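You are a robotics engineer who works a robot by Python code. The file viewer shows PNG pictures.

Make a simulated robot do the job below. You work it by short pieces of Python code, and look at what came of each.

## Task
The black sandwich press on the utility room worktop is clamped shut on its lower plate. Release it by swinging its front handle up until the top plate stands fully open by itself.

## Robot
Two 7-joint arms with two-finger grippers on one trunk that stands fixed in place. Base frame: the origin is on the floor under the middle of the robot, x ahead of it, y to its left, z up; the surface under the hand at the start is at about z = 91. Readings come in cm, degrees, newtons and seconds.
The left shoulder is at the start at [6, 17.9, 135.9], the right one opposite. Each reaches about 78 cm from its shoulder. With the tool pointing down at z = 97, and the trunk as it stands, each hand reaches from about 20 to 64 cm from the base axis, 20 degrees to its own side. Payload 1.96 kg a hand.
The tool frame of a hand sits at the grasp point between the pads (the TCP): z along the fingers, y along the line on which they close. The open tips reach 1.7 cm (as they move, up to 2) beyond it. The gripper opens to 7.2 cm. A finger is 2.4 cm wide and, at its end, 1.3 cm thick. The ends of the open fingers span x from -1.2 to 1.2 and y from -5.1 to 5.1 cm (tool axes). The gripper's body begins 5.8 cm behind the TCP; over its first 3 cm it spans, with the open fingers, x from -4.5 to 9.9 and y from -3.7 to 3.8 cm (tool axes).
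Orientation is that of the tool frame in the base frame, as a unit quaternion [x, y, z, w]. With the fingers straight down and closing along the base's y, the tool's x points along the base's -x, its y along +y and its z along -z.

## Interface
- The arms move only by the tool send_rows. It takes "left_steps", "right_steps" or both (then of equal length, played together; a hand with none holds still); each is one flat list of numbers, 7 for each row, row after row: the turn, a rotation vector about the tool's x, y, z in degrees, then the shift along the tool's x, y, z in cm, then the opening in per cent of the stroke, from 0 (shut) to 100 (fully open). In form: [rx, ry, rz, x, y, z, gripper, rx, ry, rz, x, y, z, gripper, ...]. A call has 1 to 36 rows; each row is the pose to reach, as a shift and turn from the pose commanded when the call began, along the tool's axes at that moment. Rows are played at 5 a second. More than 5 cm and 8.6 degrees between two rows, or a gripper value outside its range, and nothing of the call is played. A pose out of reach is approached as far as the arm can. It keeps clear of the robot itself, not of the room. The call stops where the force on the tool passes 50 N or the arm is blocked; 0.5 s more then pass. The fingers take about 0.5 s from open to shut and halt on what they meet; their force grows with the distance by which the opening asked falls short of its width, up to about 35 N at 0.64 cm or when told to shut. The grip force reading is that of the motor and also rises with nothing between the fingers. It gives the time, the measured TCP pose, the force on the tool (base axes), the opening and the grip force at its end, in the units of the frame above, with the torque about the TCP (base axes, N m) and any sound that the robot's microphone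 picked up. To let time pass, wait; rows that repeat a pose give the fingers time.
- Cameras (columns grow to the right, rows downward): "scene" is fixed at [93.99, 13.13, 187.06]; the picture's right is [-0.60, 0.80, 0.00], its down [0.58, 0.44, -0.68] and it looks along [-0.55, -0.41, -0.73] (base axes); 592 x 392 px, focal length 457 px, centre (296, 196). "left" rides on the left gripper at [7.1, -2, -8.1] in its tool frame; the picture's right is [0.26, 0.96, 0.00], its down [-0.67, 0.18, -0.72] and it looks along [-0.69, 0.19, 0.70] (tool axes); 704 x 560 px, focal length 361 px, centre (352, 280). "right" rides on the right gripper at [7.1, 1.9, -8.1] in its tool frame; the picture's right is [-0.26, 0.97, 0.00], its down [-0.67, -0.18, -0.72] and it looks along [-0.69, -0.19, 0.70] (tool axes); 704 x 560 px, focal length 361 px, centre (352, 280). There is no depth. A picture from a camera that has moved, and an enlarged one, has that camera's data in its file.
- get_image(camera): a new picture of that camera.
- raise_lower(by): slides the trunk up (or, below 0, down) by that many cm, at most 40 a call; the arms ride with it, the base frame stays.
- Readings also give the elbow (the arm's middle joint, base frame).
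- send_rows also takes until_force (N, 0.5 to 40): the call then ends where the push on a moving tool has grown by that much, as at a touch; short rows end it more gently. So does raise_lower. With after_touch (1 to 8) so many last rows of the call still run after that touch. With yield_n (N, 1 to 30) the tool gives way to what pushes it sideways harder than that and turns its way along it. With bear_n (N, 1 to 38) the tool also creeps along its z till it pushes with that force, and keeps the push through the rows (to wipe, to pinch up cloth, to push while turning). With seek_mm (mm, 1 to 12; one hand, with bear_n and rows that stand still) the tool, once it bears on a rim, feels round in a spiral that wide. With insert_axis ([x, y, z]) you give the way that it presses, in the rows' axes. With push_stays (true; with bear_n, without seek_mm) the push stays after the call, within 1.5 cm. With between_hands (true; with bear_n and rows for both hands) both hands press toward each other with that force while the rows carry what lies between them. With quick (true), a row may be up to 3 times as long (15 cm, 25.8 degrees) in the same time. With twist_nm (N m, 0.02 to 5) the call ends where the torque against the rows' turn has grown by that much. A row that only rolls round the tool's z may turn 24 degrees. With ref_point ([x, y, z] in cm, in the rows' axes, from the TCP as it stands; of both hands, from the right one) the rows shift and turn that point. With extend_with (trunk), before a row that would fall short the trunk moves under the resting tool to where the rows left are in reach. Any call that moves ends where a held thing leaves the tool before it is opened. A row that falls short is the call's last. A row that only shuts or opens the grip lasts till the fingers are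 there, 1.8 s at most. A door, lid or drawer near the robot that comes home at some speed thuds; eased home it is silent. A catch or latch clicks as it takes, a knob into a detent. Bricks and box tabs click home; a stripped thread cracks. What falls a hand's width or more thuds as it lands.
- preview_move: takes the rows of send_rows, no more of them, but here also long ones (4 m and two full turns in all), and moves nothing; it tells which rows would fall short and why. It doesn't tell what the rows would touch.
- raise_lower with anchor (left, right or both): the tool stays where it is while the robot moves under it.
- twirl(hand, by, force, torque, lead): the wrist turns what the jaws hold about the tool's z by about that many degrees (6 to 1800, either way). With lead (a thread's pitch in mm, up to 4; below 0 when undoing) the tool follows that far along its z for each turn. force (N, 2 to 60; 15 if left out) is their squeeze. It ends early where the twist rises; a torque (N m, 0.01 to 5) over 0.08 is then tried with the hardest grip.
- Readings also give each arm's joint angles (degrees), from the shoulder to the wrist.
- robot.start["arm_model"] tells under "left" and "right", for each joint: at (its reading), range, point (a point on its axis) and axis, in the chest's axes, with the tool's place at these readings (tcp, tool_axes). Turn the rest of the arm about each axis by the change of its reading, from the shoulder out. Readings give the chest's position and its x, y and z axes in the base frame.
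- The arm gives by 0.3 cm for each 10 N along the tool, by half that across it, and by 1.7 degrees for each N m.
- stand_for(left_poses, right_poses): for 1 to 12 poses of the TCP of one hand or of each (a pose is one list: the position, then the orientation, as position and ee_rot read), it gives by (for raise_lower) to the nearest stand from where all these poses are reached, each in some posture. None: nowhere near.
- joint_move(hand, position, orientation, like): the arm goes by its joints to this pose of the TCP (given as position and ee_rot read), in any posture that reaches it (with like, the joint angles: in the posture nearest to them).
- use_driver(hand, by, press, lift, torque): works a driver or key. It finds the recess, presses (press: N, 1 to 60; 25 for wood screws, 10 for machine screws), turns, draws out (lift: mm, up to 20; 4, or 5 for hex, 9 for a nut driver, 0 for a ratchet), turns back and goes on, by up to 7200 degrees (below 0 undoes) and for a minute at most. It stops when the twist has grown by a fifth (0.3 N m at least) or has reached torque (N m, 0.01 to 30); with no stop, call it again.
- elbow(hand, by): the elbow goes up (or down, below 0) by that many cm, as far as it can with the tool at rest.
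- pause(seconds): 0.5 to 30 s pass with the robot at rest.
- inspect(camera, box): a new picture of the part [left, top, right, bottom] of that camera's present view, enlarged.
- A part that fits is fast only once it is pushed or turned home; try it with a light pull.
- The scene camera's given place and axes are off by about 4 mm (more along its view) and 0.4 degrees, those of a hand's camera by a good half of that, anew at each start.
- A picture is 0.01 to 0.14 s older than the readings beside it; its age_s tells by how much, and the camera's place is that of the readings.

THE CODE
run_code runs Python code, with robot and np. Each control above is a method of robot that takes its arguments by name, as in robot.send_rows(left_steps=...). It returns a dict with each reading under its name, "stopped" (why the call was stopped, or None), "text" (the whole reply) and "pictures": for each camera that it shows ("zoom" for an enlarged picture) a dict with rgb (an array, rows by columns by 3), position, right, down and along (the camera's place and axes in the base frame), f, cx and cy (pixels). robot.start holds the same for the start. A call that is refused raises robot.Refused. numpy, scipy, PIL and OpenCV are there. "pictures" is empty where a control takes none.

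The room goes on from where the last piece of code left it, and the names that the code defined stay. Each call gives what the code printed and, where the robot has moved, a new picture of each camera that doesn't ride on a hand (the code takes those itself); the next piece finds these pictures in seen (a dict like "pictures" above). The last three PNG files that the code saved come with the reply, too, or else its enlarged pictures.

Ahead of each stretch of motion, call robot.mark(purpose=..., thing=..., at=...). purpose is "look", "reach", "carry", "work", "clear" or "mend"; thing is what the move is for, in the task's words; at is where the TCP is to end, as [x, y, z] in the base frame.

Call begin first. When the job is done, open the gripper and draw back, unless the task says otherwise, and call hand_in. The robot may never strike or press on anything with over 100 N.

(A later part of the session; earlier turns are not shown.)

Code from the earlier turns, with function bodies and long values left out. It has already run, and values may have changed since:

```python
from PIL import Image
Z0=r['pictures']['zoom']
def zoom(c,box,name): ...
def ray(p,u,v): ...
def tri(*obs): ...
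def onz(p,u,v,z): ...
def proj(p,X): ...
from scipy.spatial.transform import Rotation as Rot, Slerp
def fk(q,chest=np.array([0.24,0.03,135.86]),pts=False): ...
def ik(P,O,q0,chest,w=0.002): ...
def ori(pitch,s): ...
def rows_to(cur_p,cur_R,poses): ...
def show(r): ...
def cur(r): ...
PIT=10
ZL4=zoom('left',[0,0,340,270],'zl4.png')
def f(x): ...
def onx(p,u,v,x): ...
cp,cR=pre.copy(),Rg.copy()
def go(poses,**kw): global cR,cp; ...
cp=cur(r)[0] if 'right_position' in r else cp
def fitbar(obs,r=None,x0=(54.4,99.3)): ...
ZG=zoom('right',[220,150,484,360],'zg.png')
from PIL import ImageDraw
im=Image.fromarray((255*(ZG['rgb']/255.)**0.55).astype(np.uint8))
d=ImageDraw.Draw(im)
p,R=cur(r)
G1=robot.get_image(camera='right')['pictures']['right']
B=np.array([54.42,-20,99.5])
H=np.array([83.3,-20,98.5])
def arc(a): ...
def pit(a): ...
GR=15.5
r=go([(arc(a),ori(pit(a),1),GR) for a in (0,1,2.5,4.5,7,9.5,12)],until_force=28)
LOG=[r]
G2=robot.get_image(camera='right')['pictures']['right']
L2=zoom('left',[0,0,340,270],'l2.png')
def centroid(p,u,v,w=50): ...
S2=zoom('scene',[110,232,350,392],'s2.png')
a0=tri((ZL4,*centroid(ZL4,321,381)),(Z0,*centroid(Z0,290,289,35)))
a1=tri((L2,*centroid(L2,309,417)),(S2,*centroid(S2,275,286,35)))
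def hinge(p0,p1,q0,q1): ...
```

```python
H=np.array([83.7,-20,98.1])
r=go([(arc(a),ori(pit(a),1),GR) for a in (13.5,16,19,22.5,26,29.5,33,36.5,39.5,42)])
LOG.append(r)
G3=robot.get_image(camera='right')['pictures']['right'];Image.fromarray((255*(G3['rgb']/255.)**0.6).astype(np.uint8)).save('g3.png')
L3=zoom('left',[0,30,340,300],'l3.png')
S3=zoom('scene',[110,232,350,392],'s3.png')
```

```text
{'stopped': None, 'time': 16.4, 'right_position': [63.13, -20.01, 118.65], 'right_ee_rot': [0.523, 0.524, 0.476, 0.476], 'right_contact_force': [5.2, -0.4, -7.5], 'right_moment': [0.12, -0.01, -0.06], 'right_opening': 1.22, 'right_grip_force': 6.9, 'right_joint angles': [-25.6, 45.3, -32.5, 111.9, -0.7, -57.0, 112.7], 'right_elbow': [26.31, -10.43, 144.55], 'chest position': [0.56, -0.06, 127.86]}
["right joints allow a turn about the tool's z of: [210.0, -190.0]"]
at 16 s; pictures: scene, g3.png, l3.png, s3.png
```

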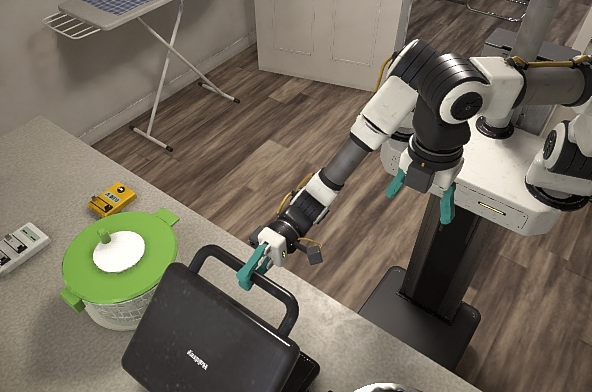

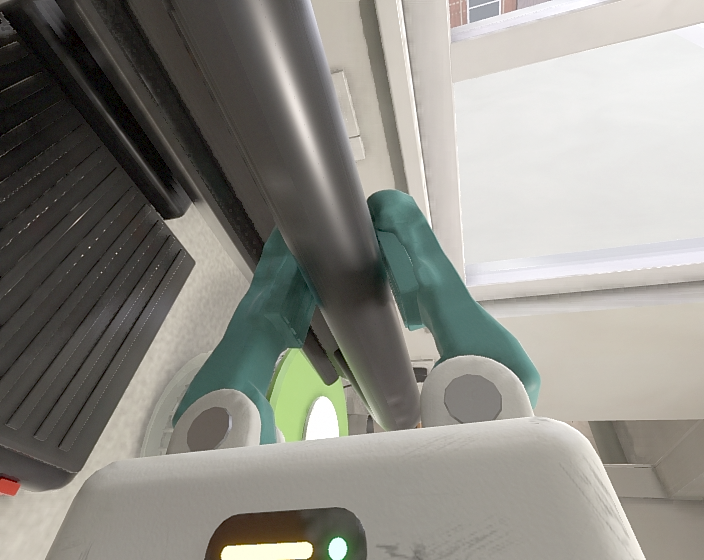

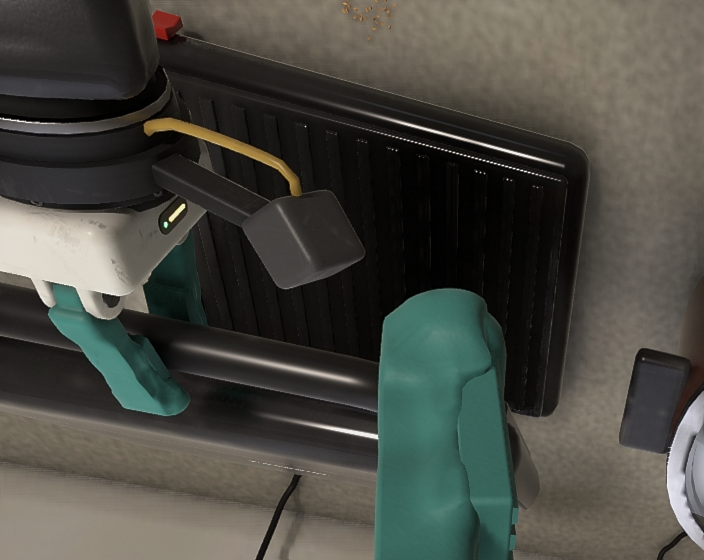

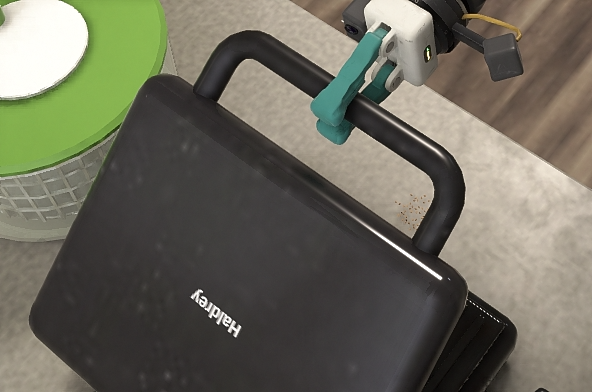

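```python
def ony(p,u,v,y):
    o,d=ray(p,u,v); return (o+d*(y-o[1])/d[1]).round(2)
def fitbar2(obs,r,x0):
    return fitbar(obs,r,x0)
og3=[(G3,194,0),(G3,282,235),(G3,345,360),(G3,310,0),(G3,367,195),(G3,408,340)]
og1=[(G1,174,0),(G1,278,220),(G1,338,340),(G1,313,0),(G1,368,205),(G1,405,340)]
print('G1',fitbar(og1,1.17),'tcp 54.43 99.48');print('G3',fitbar(og3,1.17,(63,118.6)),'tcp 63.13 118.65')
for y in (-20,-20.3,-19.7):
    print(y,[ony(p,*centroid(p,u,v,35),y) for p,u,v in[(Z0,290,289),(S2,275,286),(S3,216,314)]])
print('logo3',tri((S3,*centroid(S3,216,314,35)),(L3,288,468)))
l0=ony(Z0,*centroid(Z0,290,289,35),-20.3);l3=ony(S3,*centroid(S3,216,314,35),-20.3)
for dx in (0,-0.3,-0.6):
    print(hinge(l0,l3,[54.43,0,99.45],[63.13+dx,0,118.65]),hinge(a0[0],tri((S3,*centroid(S3,216,314,35)),(L3,288,468))[0],[54.43,0,99.45],[63.13+dx,0,118.65]))
ZH=zoom('right',[0,0,352,280],'zh.png');Image.fromarray((255*(ZH['rgb']/255.)**0.45).astype(np.uint8)).save('zh.png')
S3b=zoom('scene',[215,235,306,295],'s3b.png')
```

```text
G1 (array([54.34, 99.43]), array([-0.09,  0.03,  0.06,  0.03, -0.01, -0.03])) tcp 54.43 99.48
G3 (array([ 62.68, 118.65]), array([-0.38,  0.12,  0.18, -0.07, -0.02,  0.01])) tcp 63.13 118.65
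-20 [array([ 71.43, -20.  , 103.59]), array([ 72.6, -20. , 106. ]), array([ 77.77, -20.  , 110.94])]
-20.3 [array([ 71.23, -20.3 , 102.84]), array([ 72.4 , -20.3 , 105.26]), array([ 77.62, -20.3 , 110.25])]
-19.7 [array([ 71.64, -19.7 , 104.35]), array([ 72.79, -19.7 , 106.73]), array([ 77.92, -19.7 , 111.63])]
logo3 (array([ 77.7 , -19.95, 110.42]), [0.25, 0.25])
scale 0.9772513688038307 ang -41.509581913024185
scale 0.9771466342227704 ang -40.468439361359586
((84.20171275341889+98.11406956891408j), (84.1123731262676+97.57126842716002j)) ((84.91473957577728+97.8072704338284j), (84.82402595518488+97.24880073905689j))
scale 0.9924338964567911 ang -41.00274346723863
scale 0.9924370209749496 ang -39.97102270642639
((84.33374943742044+98.00020797501801j), (84.30449246942946+97.81740954462462j)) ((85.05611651907653+97.68866068659291j), (85.02655028133371+97.5015092519165j))
scale 1.0076917401384171 ang -40.51121598836214
scale 1.0077999342156894 ang -39.488735867642475
((84.46481564796436+97.88718326714006j), (84.4940972254947+98.07530273299444j)) ((85.19645334182773+97.57092355997305j), (85.22648106014192+97.76632830275261j))
at 16 s; pictures: zh.png, s3b.png
```

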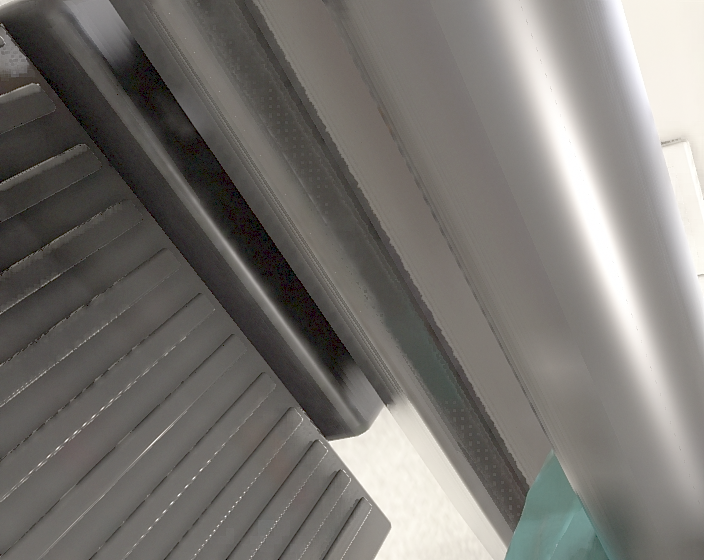

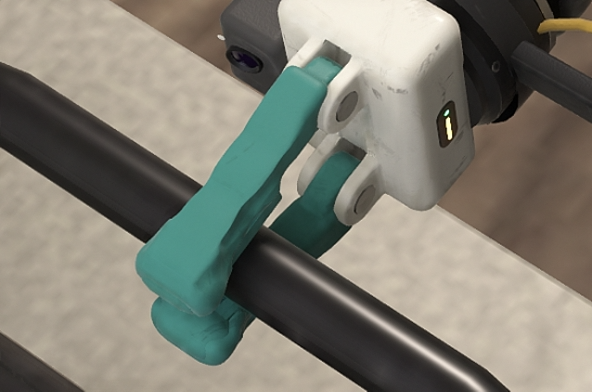

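```python
H=np.array([84.2,-20,98.0]);RAD=29.82;OFF=0.45
def tcp(phi,dr=0.1): 
    f=np.radians(phi);return H+(RAD+dr)*np.array([-np.cos(f),0,np.sin(f)])+[OFF,0,0]
def pit2(phi): return max(0,5.2*(86-phi)/(86-43.8))
r=go([(tcp(a),ori(pit2(a),1),GR) for a in (45.3,47.8,51,54.3,57.6,61,64,66.5,68)])
LOG.append(r);print(cp)
G4=robot.get_image(camera='right')['pictures']['right'];Image.fromarray((255*(G4['rgb']/255.)**0.6).astype(np.uint8)).save('g4.png')
L4=robot.get_image(camera='left')['pictures']['left'];Image.fromarray(L4['rgb']).save('l4.png')
S4=zoom('scene',[50,212,322,392],'s4.png')
```

```text
{'stopped': None, 'time': 19.2, 'right_position': [73.14, -20.12, 125.9], 'right_ee_rot': [0.509, 0.507, 0.49, 0.493], 'right_contact_force': [0.9, -0.6, -2.6], 'right_moment': [0.01, -0.06, -0.03], 'right_opening': 2.49, 'right_grip_force': 1.5, 'right_joint angles': [-19.8, 51.1, -32.1, 83.7, -3.2, -39.0, 116.8], 'right_elbow': [28.15, -11.87, 142.35], 'chest position': [0.28, 0.01, 127.96]}
["right joints allow a turn about the tool's z of: [220.0, -230.0]"]
[ 73.44177072 -20.         125.74134093]
at 20 s; pictures: scene, g4.png, l4.png, s4.png
```

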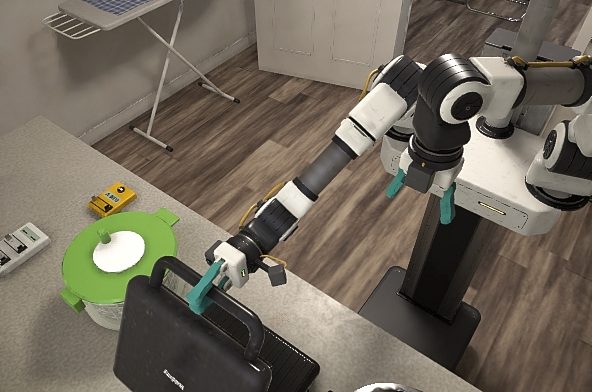

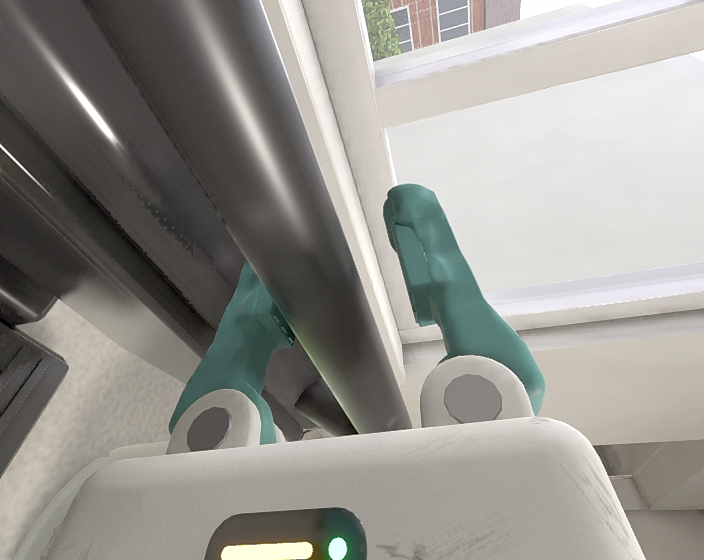

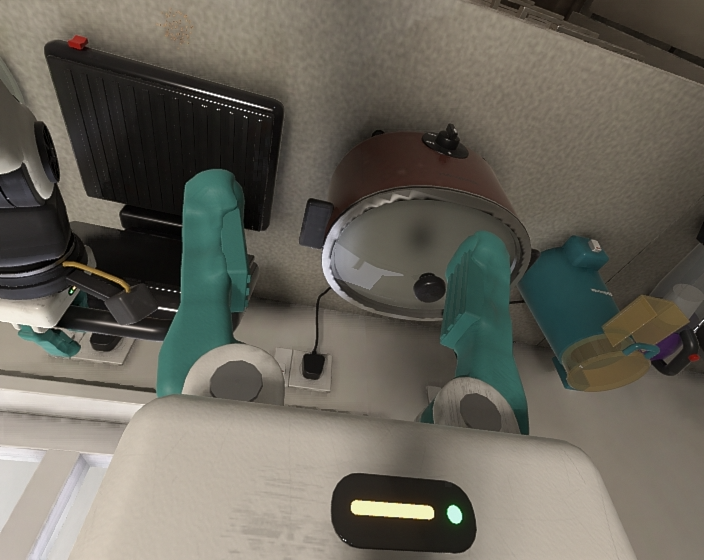

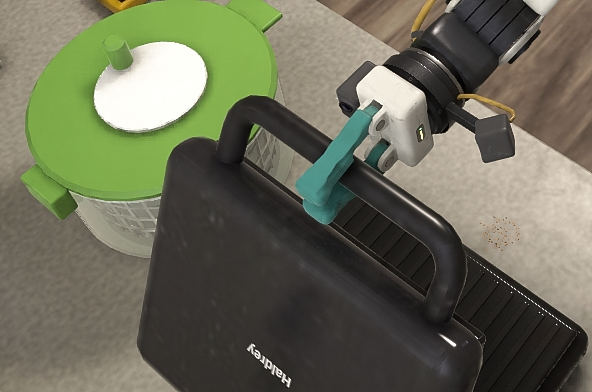

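```python
print(r['text'])
og4=[(G4,170,130),(G4,240,250),(G4,350,420),(G4,262,0),(G4,350,250),(G4,408,420)]
print('G4',fitbar(og4,1.17,(72,125)))
l4=ony(S4,*centroid(S4,269,365,35),-20.3);print(l0,l3,l4)
for l in (l0,l3,l4): print(np.hypot(l[0]-H[0],l[2]-H[2]),np.degrees(np.arctan2(l[2]-H[2],H[0]-l[0])))
S4b=zoom('scene',[170,250,276,320],'s4b.png')
ZG=zoom('right',[180,150,532,430],'zg.png');Image.fromarray((255*(ZG['rgb']/255.)**0.55).astype(np.uint8)).save('zg.png')
L4b=zoom('left',[0,150,290,380],'l4b.png');Image.fromarray((255*(L4b['rgb']/255.)**0.55).astype(np.uint8)).save('l4b.png')
```

```text
time: 19.2
left_position: [46.42, 1.08, 137.99]
left_ee_rot: [0.0, 1.0, 0.0, -0.001]
left_contact_force: [-0.5, -0.5, -0.1]
left_moment: [0.01, 0.01, 0.0]
left_opening: 7.21
left_grip_force: 0.2
left_joint angles: [18.3, 31.5, 66.0, 68.0, 151.2, -97.0, -139.8]
left_elbow: [21.4, 19.9, 150.17]
right_position: [73.14, -20.12, 125.9]
right_ee_rot: [0.509, 0.507, 0.49, 0.493]
right_contact_force: [0.9, -0.6, -2.6]
right_moment: [0.01, -0.06, -0.03]
right_opening: 2.49
right_grip_force: 1.5
right_joint angles: [-19.8, 51.1, -32.1, 83.7, -3.2, -39.0, 116.8]
right_elbow: [28.15, -11.87, 142.35]
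right joints allow a turn about the tool's z of: [220.0, -230.0]
trunk travel left (down, up): [-82.4, 16.6]
chest position: [0.28, 0.01, 127.96]
chest axes: [[1.0, -0.0001, -0.0026], [0.0001, 1.0, 0.0003], [0.0026, -0.0003, 1.0]]
G4 (array([ 71.81, 125.06]), array([-0.12,  0.01,  0.08,  0.1 ,  0.04, -0.16]))
[ 71.23 -20.3  102.84] [ 77.62 -20.3  110.25] [ 82.66 -20.3  111.82]
13.843644751292919 20.464007776702424
13.905355083564029 61.75784882949173
13.905538464942659 83.64160756235377
at 20 s; pictures: s4b.png, zg.png, l4b.png
```

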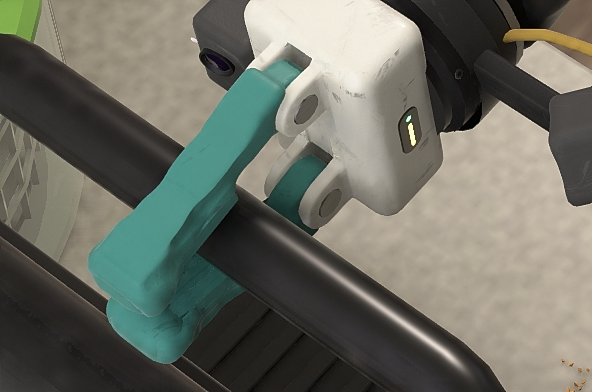

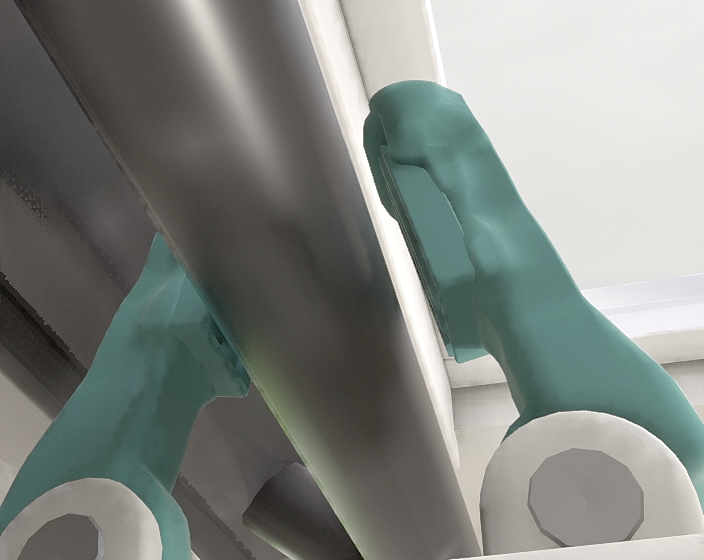

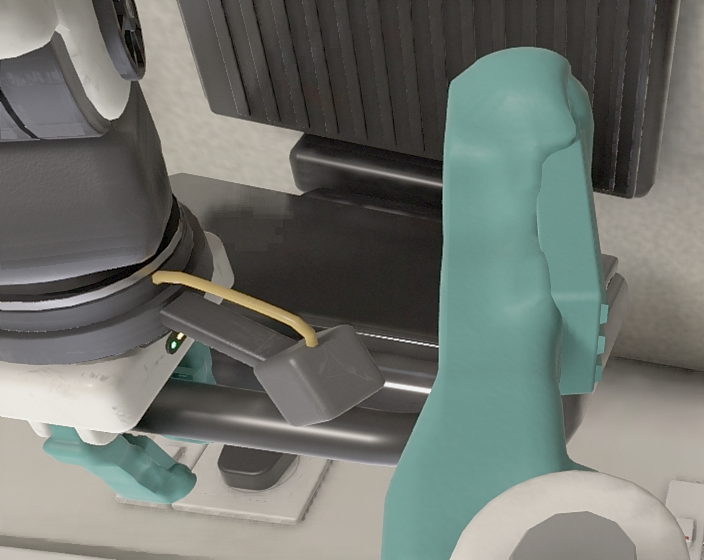

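```python
tgt=np.array([72.9,-20,125.15])
robot.mark(purpose='mend',thing='front handle of the sandwich press',at=[float(v) for v in tgt])
r=go([((cp+tgt)/2,cR,0),(tgt,cR,0),(tgt,cR,0)])
G5=robot.get_image(camera='right')['pictures']['right'];Image.fromarray((255*(G5['rgb']/255.)**0.6).astype(np.uint8)).save('g5.png')
S5=zoom('scene',[50,212,322,392],'s5.png')
l5=ony(S5,*centroid(S5,269,365,35),-20.3);print(np.degrees(np.arctan2(l5[2]-H[2],H[0]-l5[0]))-20.46)
```

```text
{'stopped': None, 'time': 20.4, 'right_position': [72.97, -19.97, 125.05], 'right_ee_rot': [0.51, 0.506, 0.49, 0.493], 'right_contact_force': [3.4, 1.2, -2.7], 'right_moment': [0.14, -0.4, 0.04], 'right_opening': 0.23, 'right_grip_force': 32.1, 'right_joint angles': [-20.0, 51.3, -31.9, 85.0, -2.4, -40.6, 116.2], 'right_elbow': [28.09, -11.65, 142.62], 'chest position': [0.45, -0.08, 127.91]}
["right joints allow a turn about the tool's z of: [220.0, -220.0]"]
62.05167688816328
at 20 s; pictures: scene, g5.png, s5.png
```

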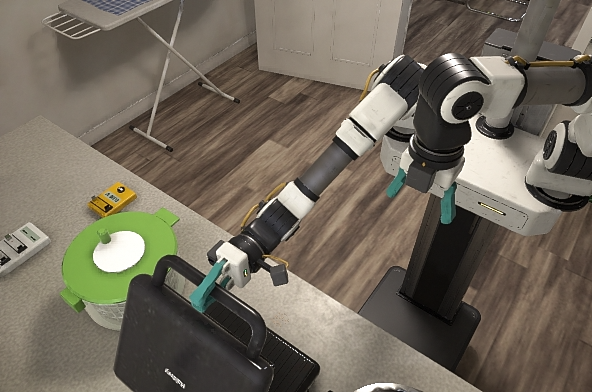

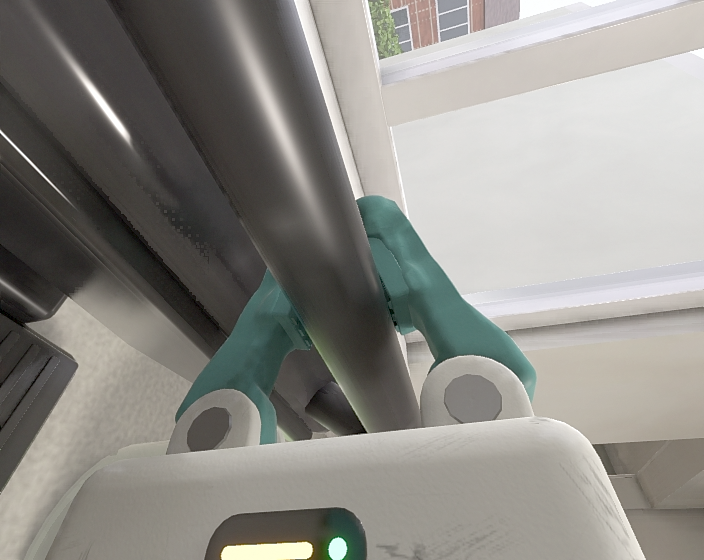

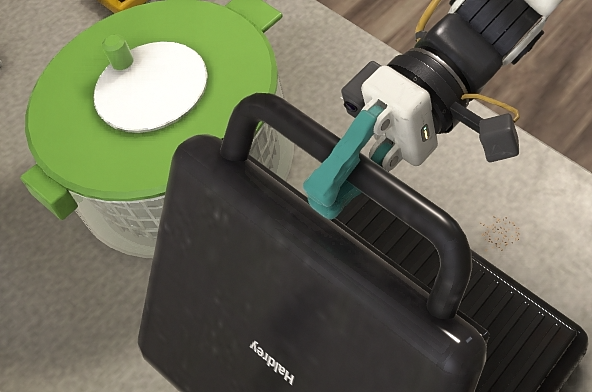

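```python
def tcp(phi):
    f=np.radians(phi);return H+RAD*np.array([-np.cos(f),0,np.sin(f)])+[1.45+0.3*(phi-64.8)/20,0,0.05]
poses=[(tcp(a),ori(2.2*(84.8-a)/20,1),0) for a in (66,68,70.5,73,75.5,78,80.5,82.5,84,84.8)]
print(poses[-1][0]);pv=robot.preview_move(right_steps=rows_to(cp,cR,poses));print(pv['text'])
robot.mark(purpose='work',thing='front handle of the sandwich press',at=[float(v) for v in poses[-1][0]])
r=go(poses,until_force=14)
G6=robot.get_image(camera='right')['pictures']['right'];Image.fromarray((255*(G6['rgb']/255.)**0.6).astype(np.uint8)).save('g6.png')
L6=robot.get_image(camera='left')['pictures']['left'];Image.fromarray(L6['rgb']).save('l6.png')
S6=zoom('scene',[50,212,322,392],'s6.png')
```

```text
[ 83.24733646 -20.         127.74727277]
every row is in reach
{'stopped': 'stopped in row 10 (right hand): the held thing left the tool; the commanded pose is now the measured one', 'time': 25.8, 'right_position': [83.22, -19.86, 127.93], 'right_ee_rot': [0.499, 0.5, 0.501, 0.501], 'right_contact_force': [0.2, -0.2, 2.7], 'right_moment': [0.03, 0.01, 0.06], 'right_opening': 0.0, 'right_grip_force': 32.3, 'right_joint angles': [-4.8, 75.4, -25.4, 29.4, -7.3, -14.5, 121.6], 'right_elbow': [32.68, -17.18, 131.46], 'chest position': [0.29, -0.11, 127.85]}
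["right joints allow a turn about the tool's z of: [240.0, -360.0]", 'stopped in row 10 (right hand): the held thing left the tool; the commanded pose is now the measured one']
at 26 s; pictures: scene, g6.png, l6.png, s6.png
```

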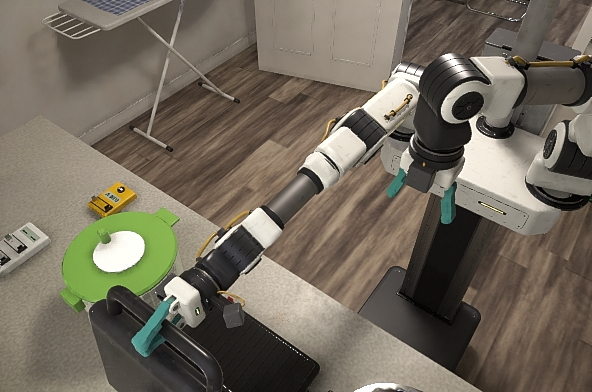

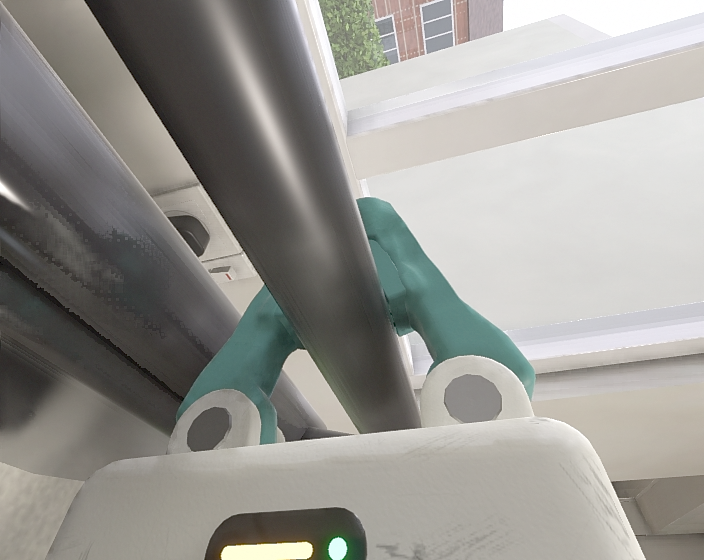

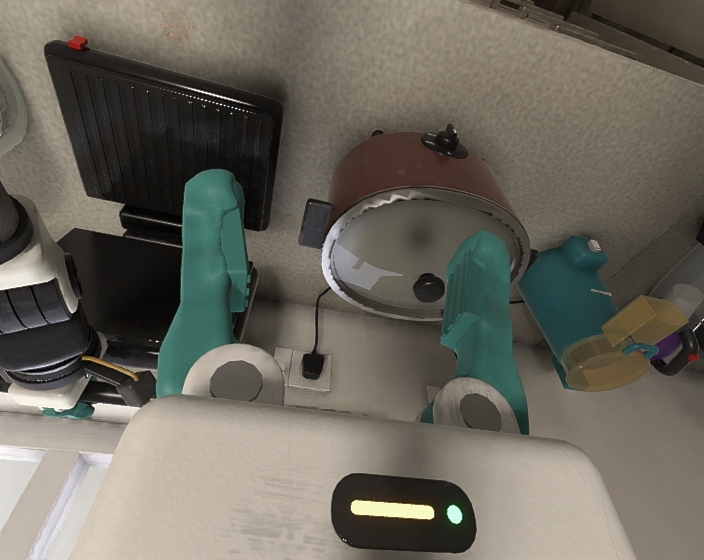

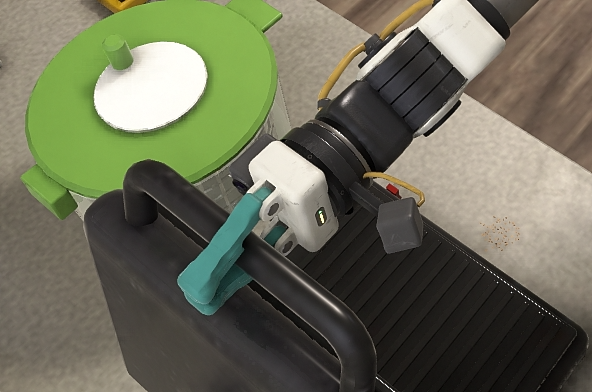

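```python
robot.mark(purpose='work',thing='front handle of the sandwich press',at=[float(v) for v in cp])
og6=[(G6,85,0),(G6,210,205),(G6,345,415),(G6,295,0),(G6,352,200),(G6,415,410)]
print('G6',fitbar(og6,1.17,(81.5,127.7)))
r=go([(cp,cR,g) for g in (8,16,24,32,39,45,45)])
G7=robot.get_image(camera='right')['pictures']['right'];Image.fromarray((255*(G7['rgb']/255.)**0.6).astype(np.uint8)).save('g7.png')
S7=zoom('scene',[0,212,272,392],'s7.png')
```

```text
G6 (array([ 80.73, 127.62]), array([-0.08,  0.  ,  0.06,  0.09,  0.01, -0.12]))
{'stopped': None, 'time': 28.8, 'right_position': [83.24, -19.88, 127.89], 'right_ee_rot': [0.499, 0.498, 0.501, 0.502], 'right_contact_force': [-0.5, -0.3, -0.4], 'right_moment': [0.0, -0.02, 0.01], 'right_opening': 3.2, 'right_grip_force': 0.1, 'right_joint angles': [-4.6, 75.8, -25.6, 28.9, -6.7, -14.7, 121.3], 'right_elbow': [33.33, -17.37, 131.5], 'chest position': [0.31, -0.09, 127.86]}
["right joints allow a turn about the tool's z of: [240.0, -360.0]"]
at 29 s; pictures: scene, g7.png, s7.png
```

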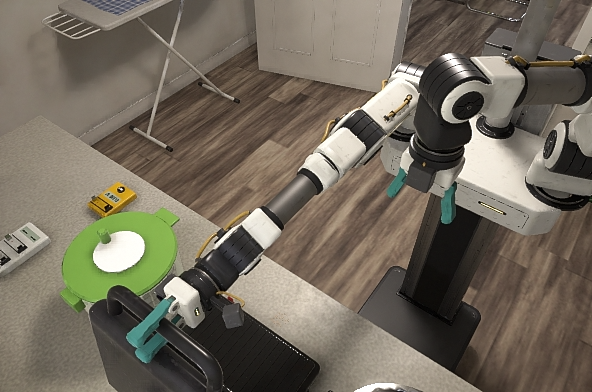

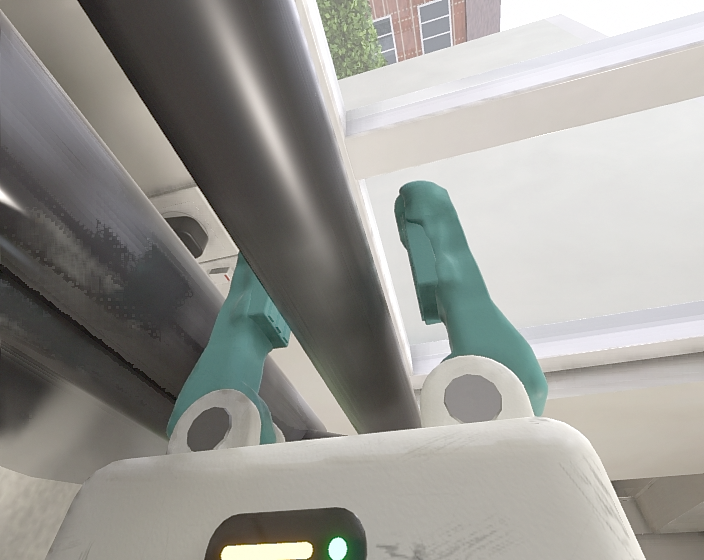

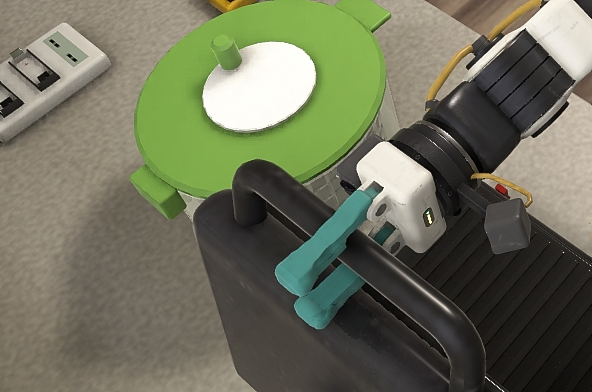

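```python
Rh=ori(0,1)
back=np.array([77.0,-19.9,127.7])
robot.mark(purpose='reach',thing='front handle of the sandwich press',at=[float(v) for v in back])
c0=cp.copy()
r=go([(c0+(back-c0)*u,Rh,g) for u,g in [(0.15,48),(0.45,50),(0.78,50),(1,45),(1,0)]])
G8=robot.get_image(camera='right')['pictures']['right'];Image.fromarray((255*(G8['rgb']/255.)**0.6).astype(np.uint8)).save('g8.png')
S8=zoom('scene',[0,212,272,392],'s8.png')
for x in (83.2,83.4,83.6,83.8,84.2):
  for y in (-19.9,-18):
    print(x,y,robot.preview_move(right_steps=rows_to(cp,cR,[([x,y,127.75],Rh,0)]))['text'])
```

```text
{'stopped': None, 'time': 30.4, 'right_position': [76.84, -19.95, 127.72], 'right_ee_rot': [0.499, 0.499, 0.5, 0.501], 'right_contact_force': [0.6, 0.5, 0.3], 'right_moment': [0.0, 0.02, 0.01], 'right_opening': 0.0, 'right_grip_force': 33.1, 'right_joint angles': [-14.2, 55.6, -27.5, 70.0, -3.6, -33.4, 115.3], 'right_elbow': [29.51, -13.86, 140.56], 'chest position': [0.28, -0.08, 127.86]}
["right joints allow a turn about the tool's z of: [230.0, -270.0]"]
83.2 -19.9 every row is in reach
83.2 -18 every row is in reach
83.4 -19.9 every row is in reach
83.4 -18 every row is in reach
83.6 -19.9 every row is in reach
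83.6 -18 every row is in reach
83.8 -19.9 every row is in reach
83.8 -18 every row is in reach
84.2 -19.9 right hand would fall short: row 1 (row 1: the arm is stretched; short by 0.6 cm and 0.0 degrees; no clear posture reaches the last pose from here; with extend_with the robot looks for a place from which the rows are in reach)
84.2 -18 right hand would fall short: row 1 (row 1: the arm is stretched; short by 0.5 cm and 0.0 degrees; no clear posture reaches the last pose from here; with extend_with the robot looks for a place from which the rows are in reach)
at 30 s; pictures: scene, g8.png, s8.png
```

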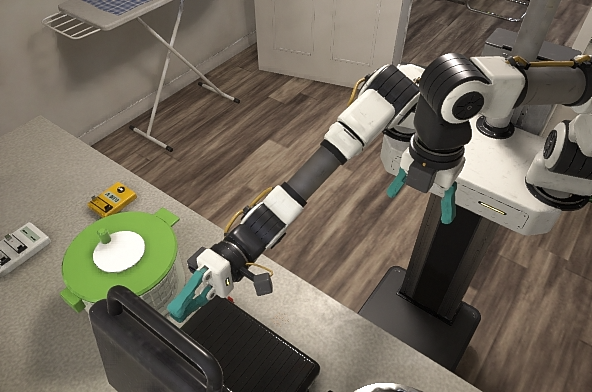

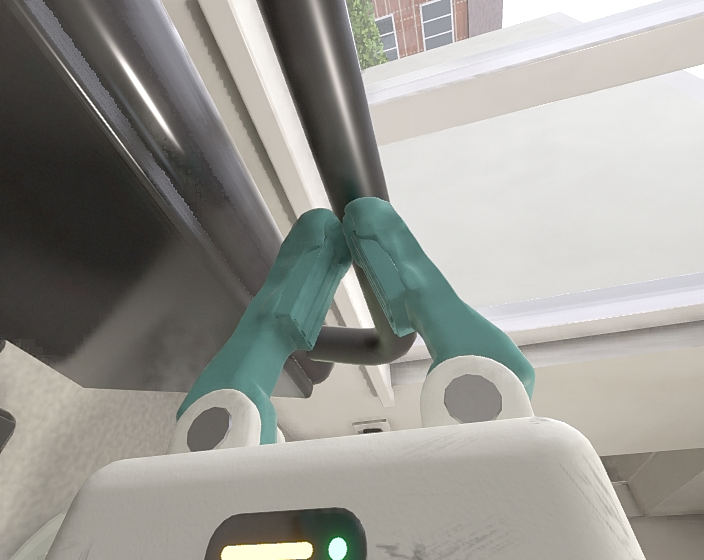

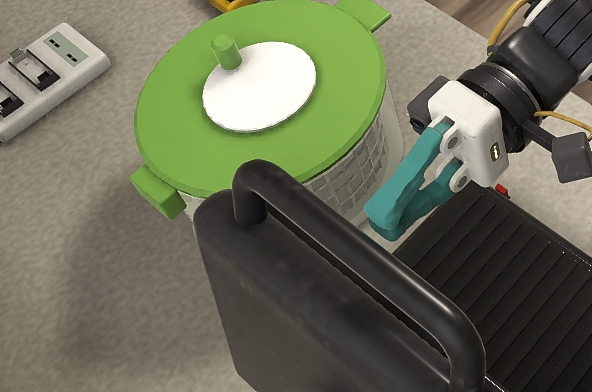

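```python
end=np.array([83.6,-19.9,127.75])
robot.mark(purpose='work',thing='front handle of the sandwich press',at=[float(v) for v in end])
c0=cp.copy()
r=go([(c0+(end-c0)*u,Rh,0) for u in np.linspace(0,1,15)[1:]],until_force=3)
G9=robot.get_image(camera='right')['pictures']['right'];Image.fromarray((255*(G9['rgb']/255.)**0.6).astype(np.uint8)).save('g9.png')
L9=robot.get_image(camera='left')['pictures']['left'];Image.fromarray(L9['rgb']).save('l9.png')
S9=zoom('scene',[0,212,272,392],'s9.png')
```

```text
{'stopped': None, 'time': 33.8, 'right_position': [83.82, -19.98, 127.84], 'right_ee_rot': [0.499, 0.5, 0.5, 0.501], 'right_contact_force': [0.0, -0.2, -0.3], 'right_moment': [0.01, 0.0, 0.02], 'right_opening': 0.0, 'right_grip_force': 32.9, 'right_joint angles': [-1.6, 80.3, -21.2, 19.2, -11.2, -9.9, 121.8], 'right_elbow': [33.25, -18.54, 128.98], 'chest position': [0.32, -0.11, 127.86]}
["right joints allow a turn about the tool's z of: [290.0, -360.0]"]
at 34 s; pictures: scene, g9.png, l9.png, s9.png
```

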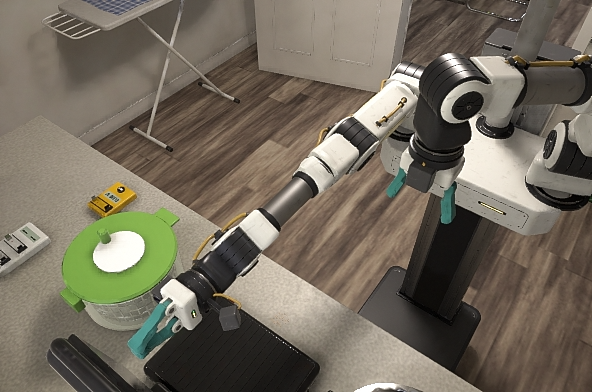

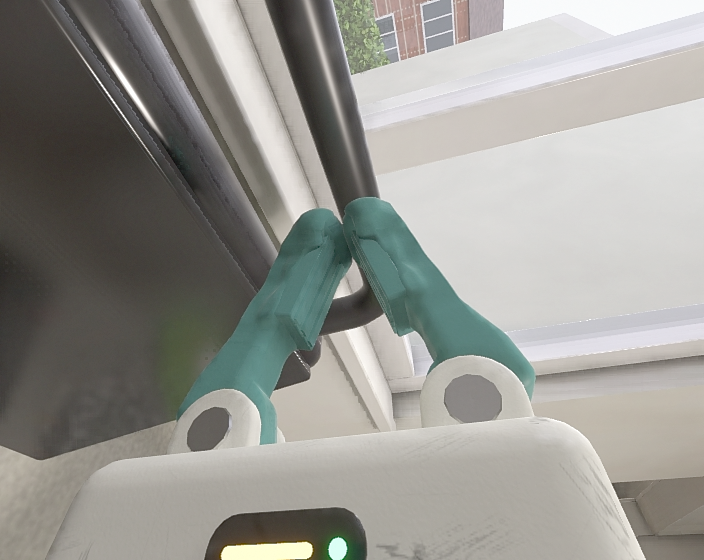

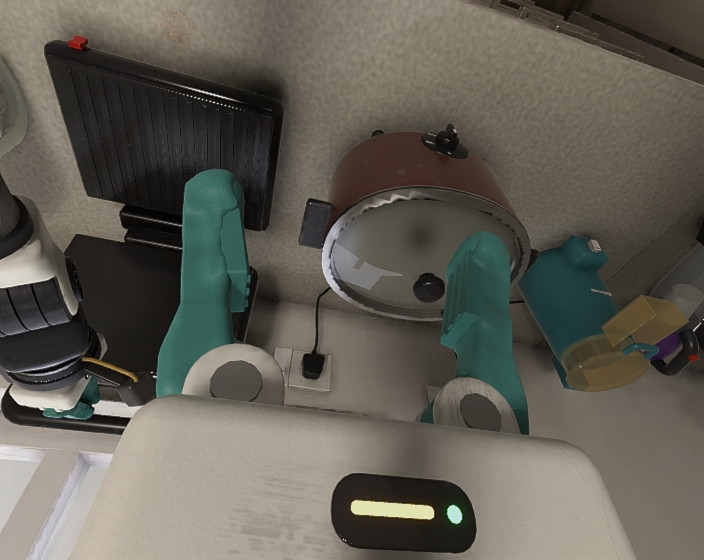

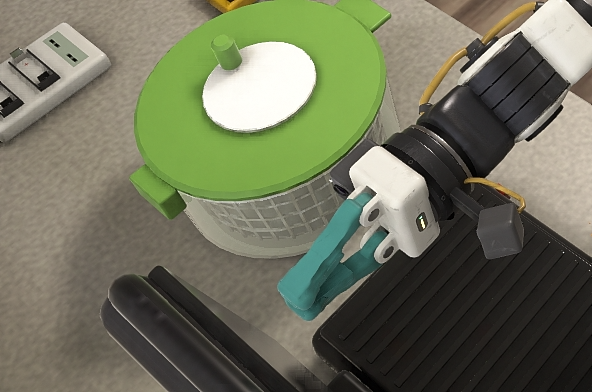

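```python
og9=[(G9,266,0),(G9,334,190),(G9,333,0),(G9,378,190)]
b9=fitbar(og9,1.17,(91,127))[0];print('G9',b9,np.degrees(np.arctan2(b9[1]-H[2],H[0]-b9[0]))-2.8)
S9b=zoom('scene',[0,212,272,392],'s9b.png')
away=np.array([62,-21,127.75])
robot.mark(purpose='clear',thing='sandwich press',at=[float(v) for v in away])
c0=cp.copy()
us=[t*t*(3-2*t) for t in np.linspace(0,1,11)[1:]]
r=go([(c0+(away-c0)*u,Rh,min(100,200*u)) for u in us])
G10=robot.get_image(camera='right')['pictures']['right'];Image.fromarray((255*(G10['rgb']/255.)**0.6).astype(np.uint8)).save('g10.png')
L10=robot.get_image(camera='left')['pictures']['left'];Image.fromarray(L10['rgb']).save('l10.png')
S10=zoom('scene',[0,212,272,392],'s10.png')
def edge(p):
    g=p['rgb'].astype(float).mean(2);return [int(np.argmax(g[v,40:]<45))+40 for v in (300,320,340,360,380)]
print(edge(S9),edge(S9b),edge(S10))
```

```text
G9 [ 92.8  127.22] 103.60015577459087
{'stopped': None, 'time': 36.2, 'right_position': [61.83, -21.0, 127.82], 'right_ee_rot': [0.5, 0.498, 0.502, 0.5], 'right_contact_force': [0.1, 0.2, 0.2], 'right_moment': [0.03, -0.03, -0.03], 'right_opening': 7.22, 'right_grip_force': 0.1, 'right_joint angles': [-22.9, 30.2, -31.3, 116.1, -5.8, -54.3, 108.7], 'right_elbow': [21.46, -13.2, 150.0], 'chest position': [0.34, 0.04, 128.01]}
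["right joints allow a turn about the tool's z of: [220.0, -250.0]"]
[133, 152, 171, 192, 215] [133, 125, 173, 193, 215] [133, 125, 172, 192, 215]
at 36 s; pictures: scene, g10.png, l10.png, s10.png
```

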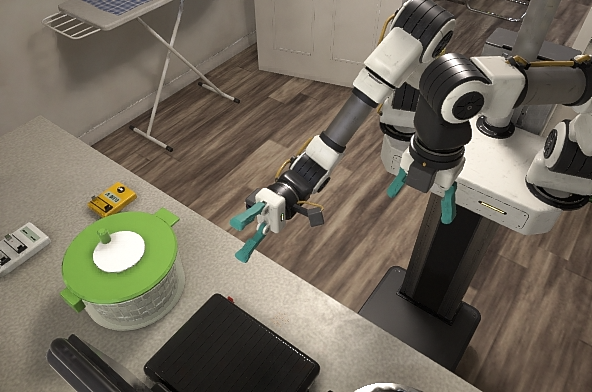

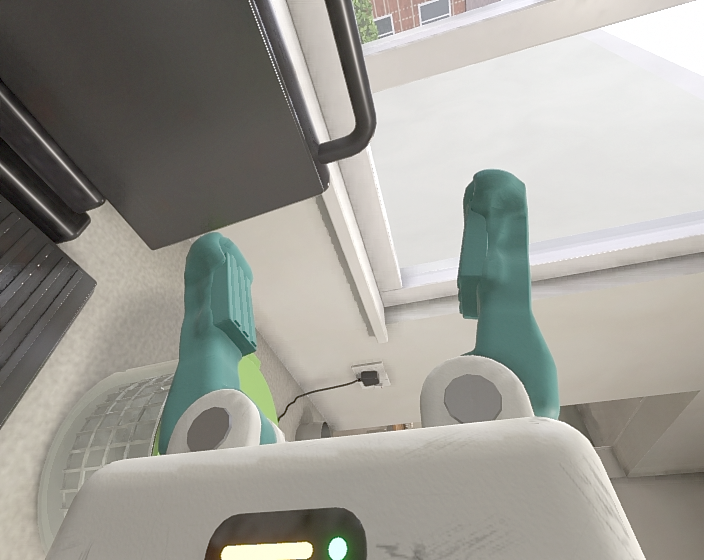

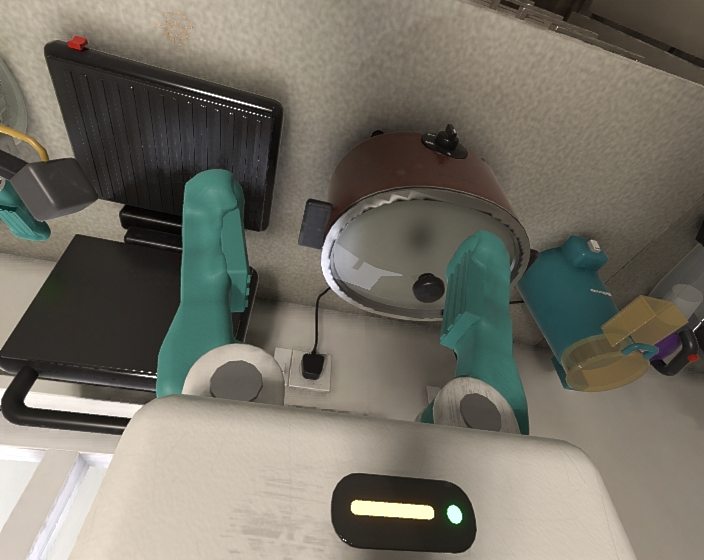

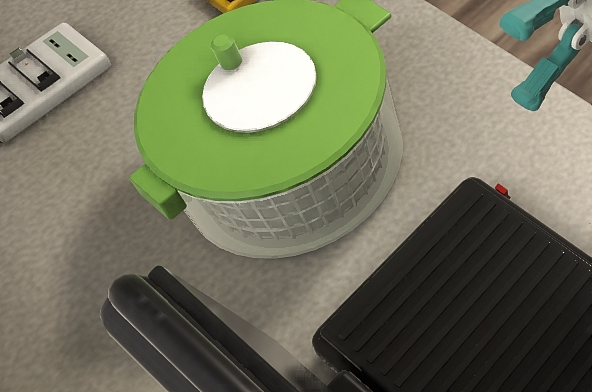

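Request:
hand_in()

```text
Handed in.
```

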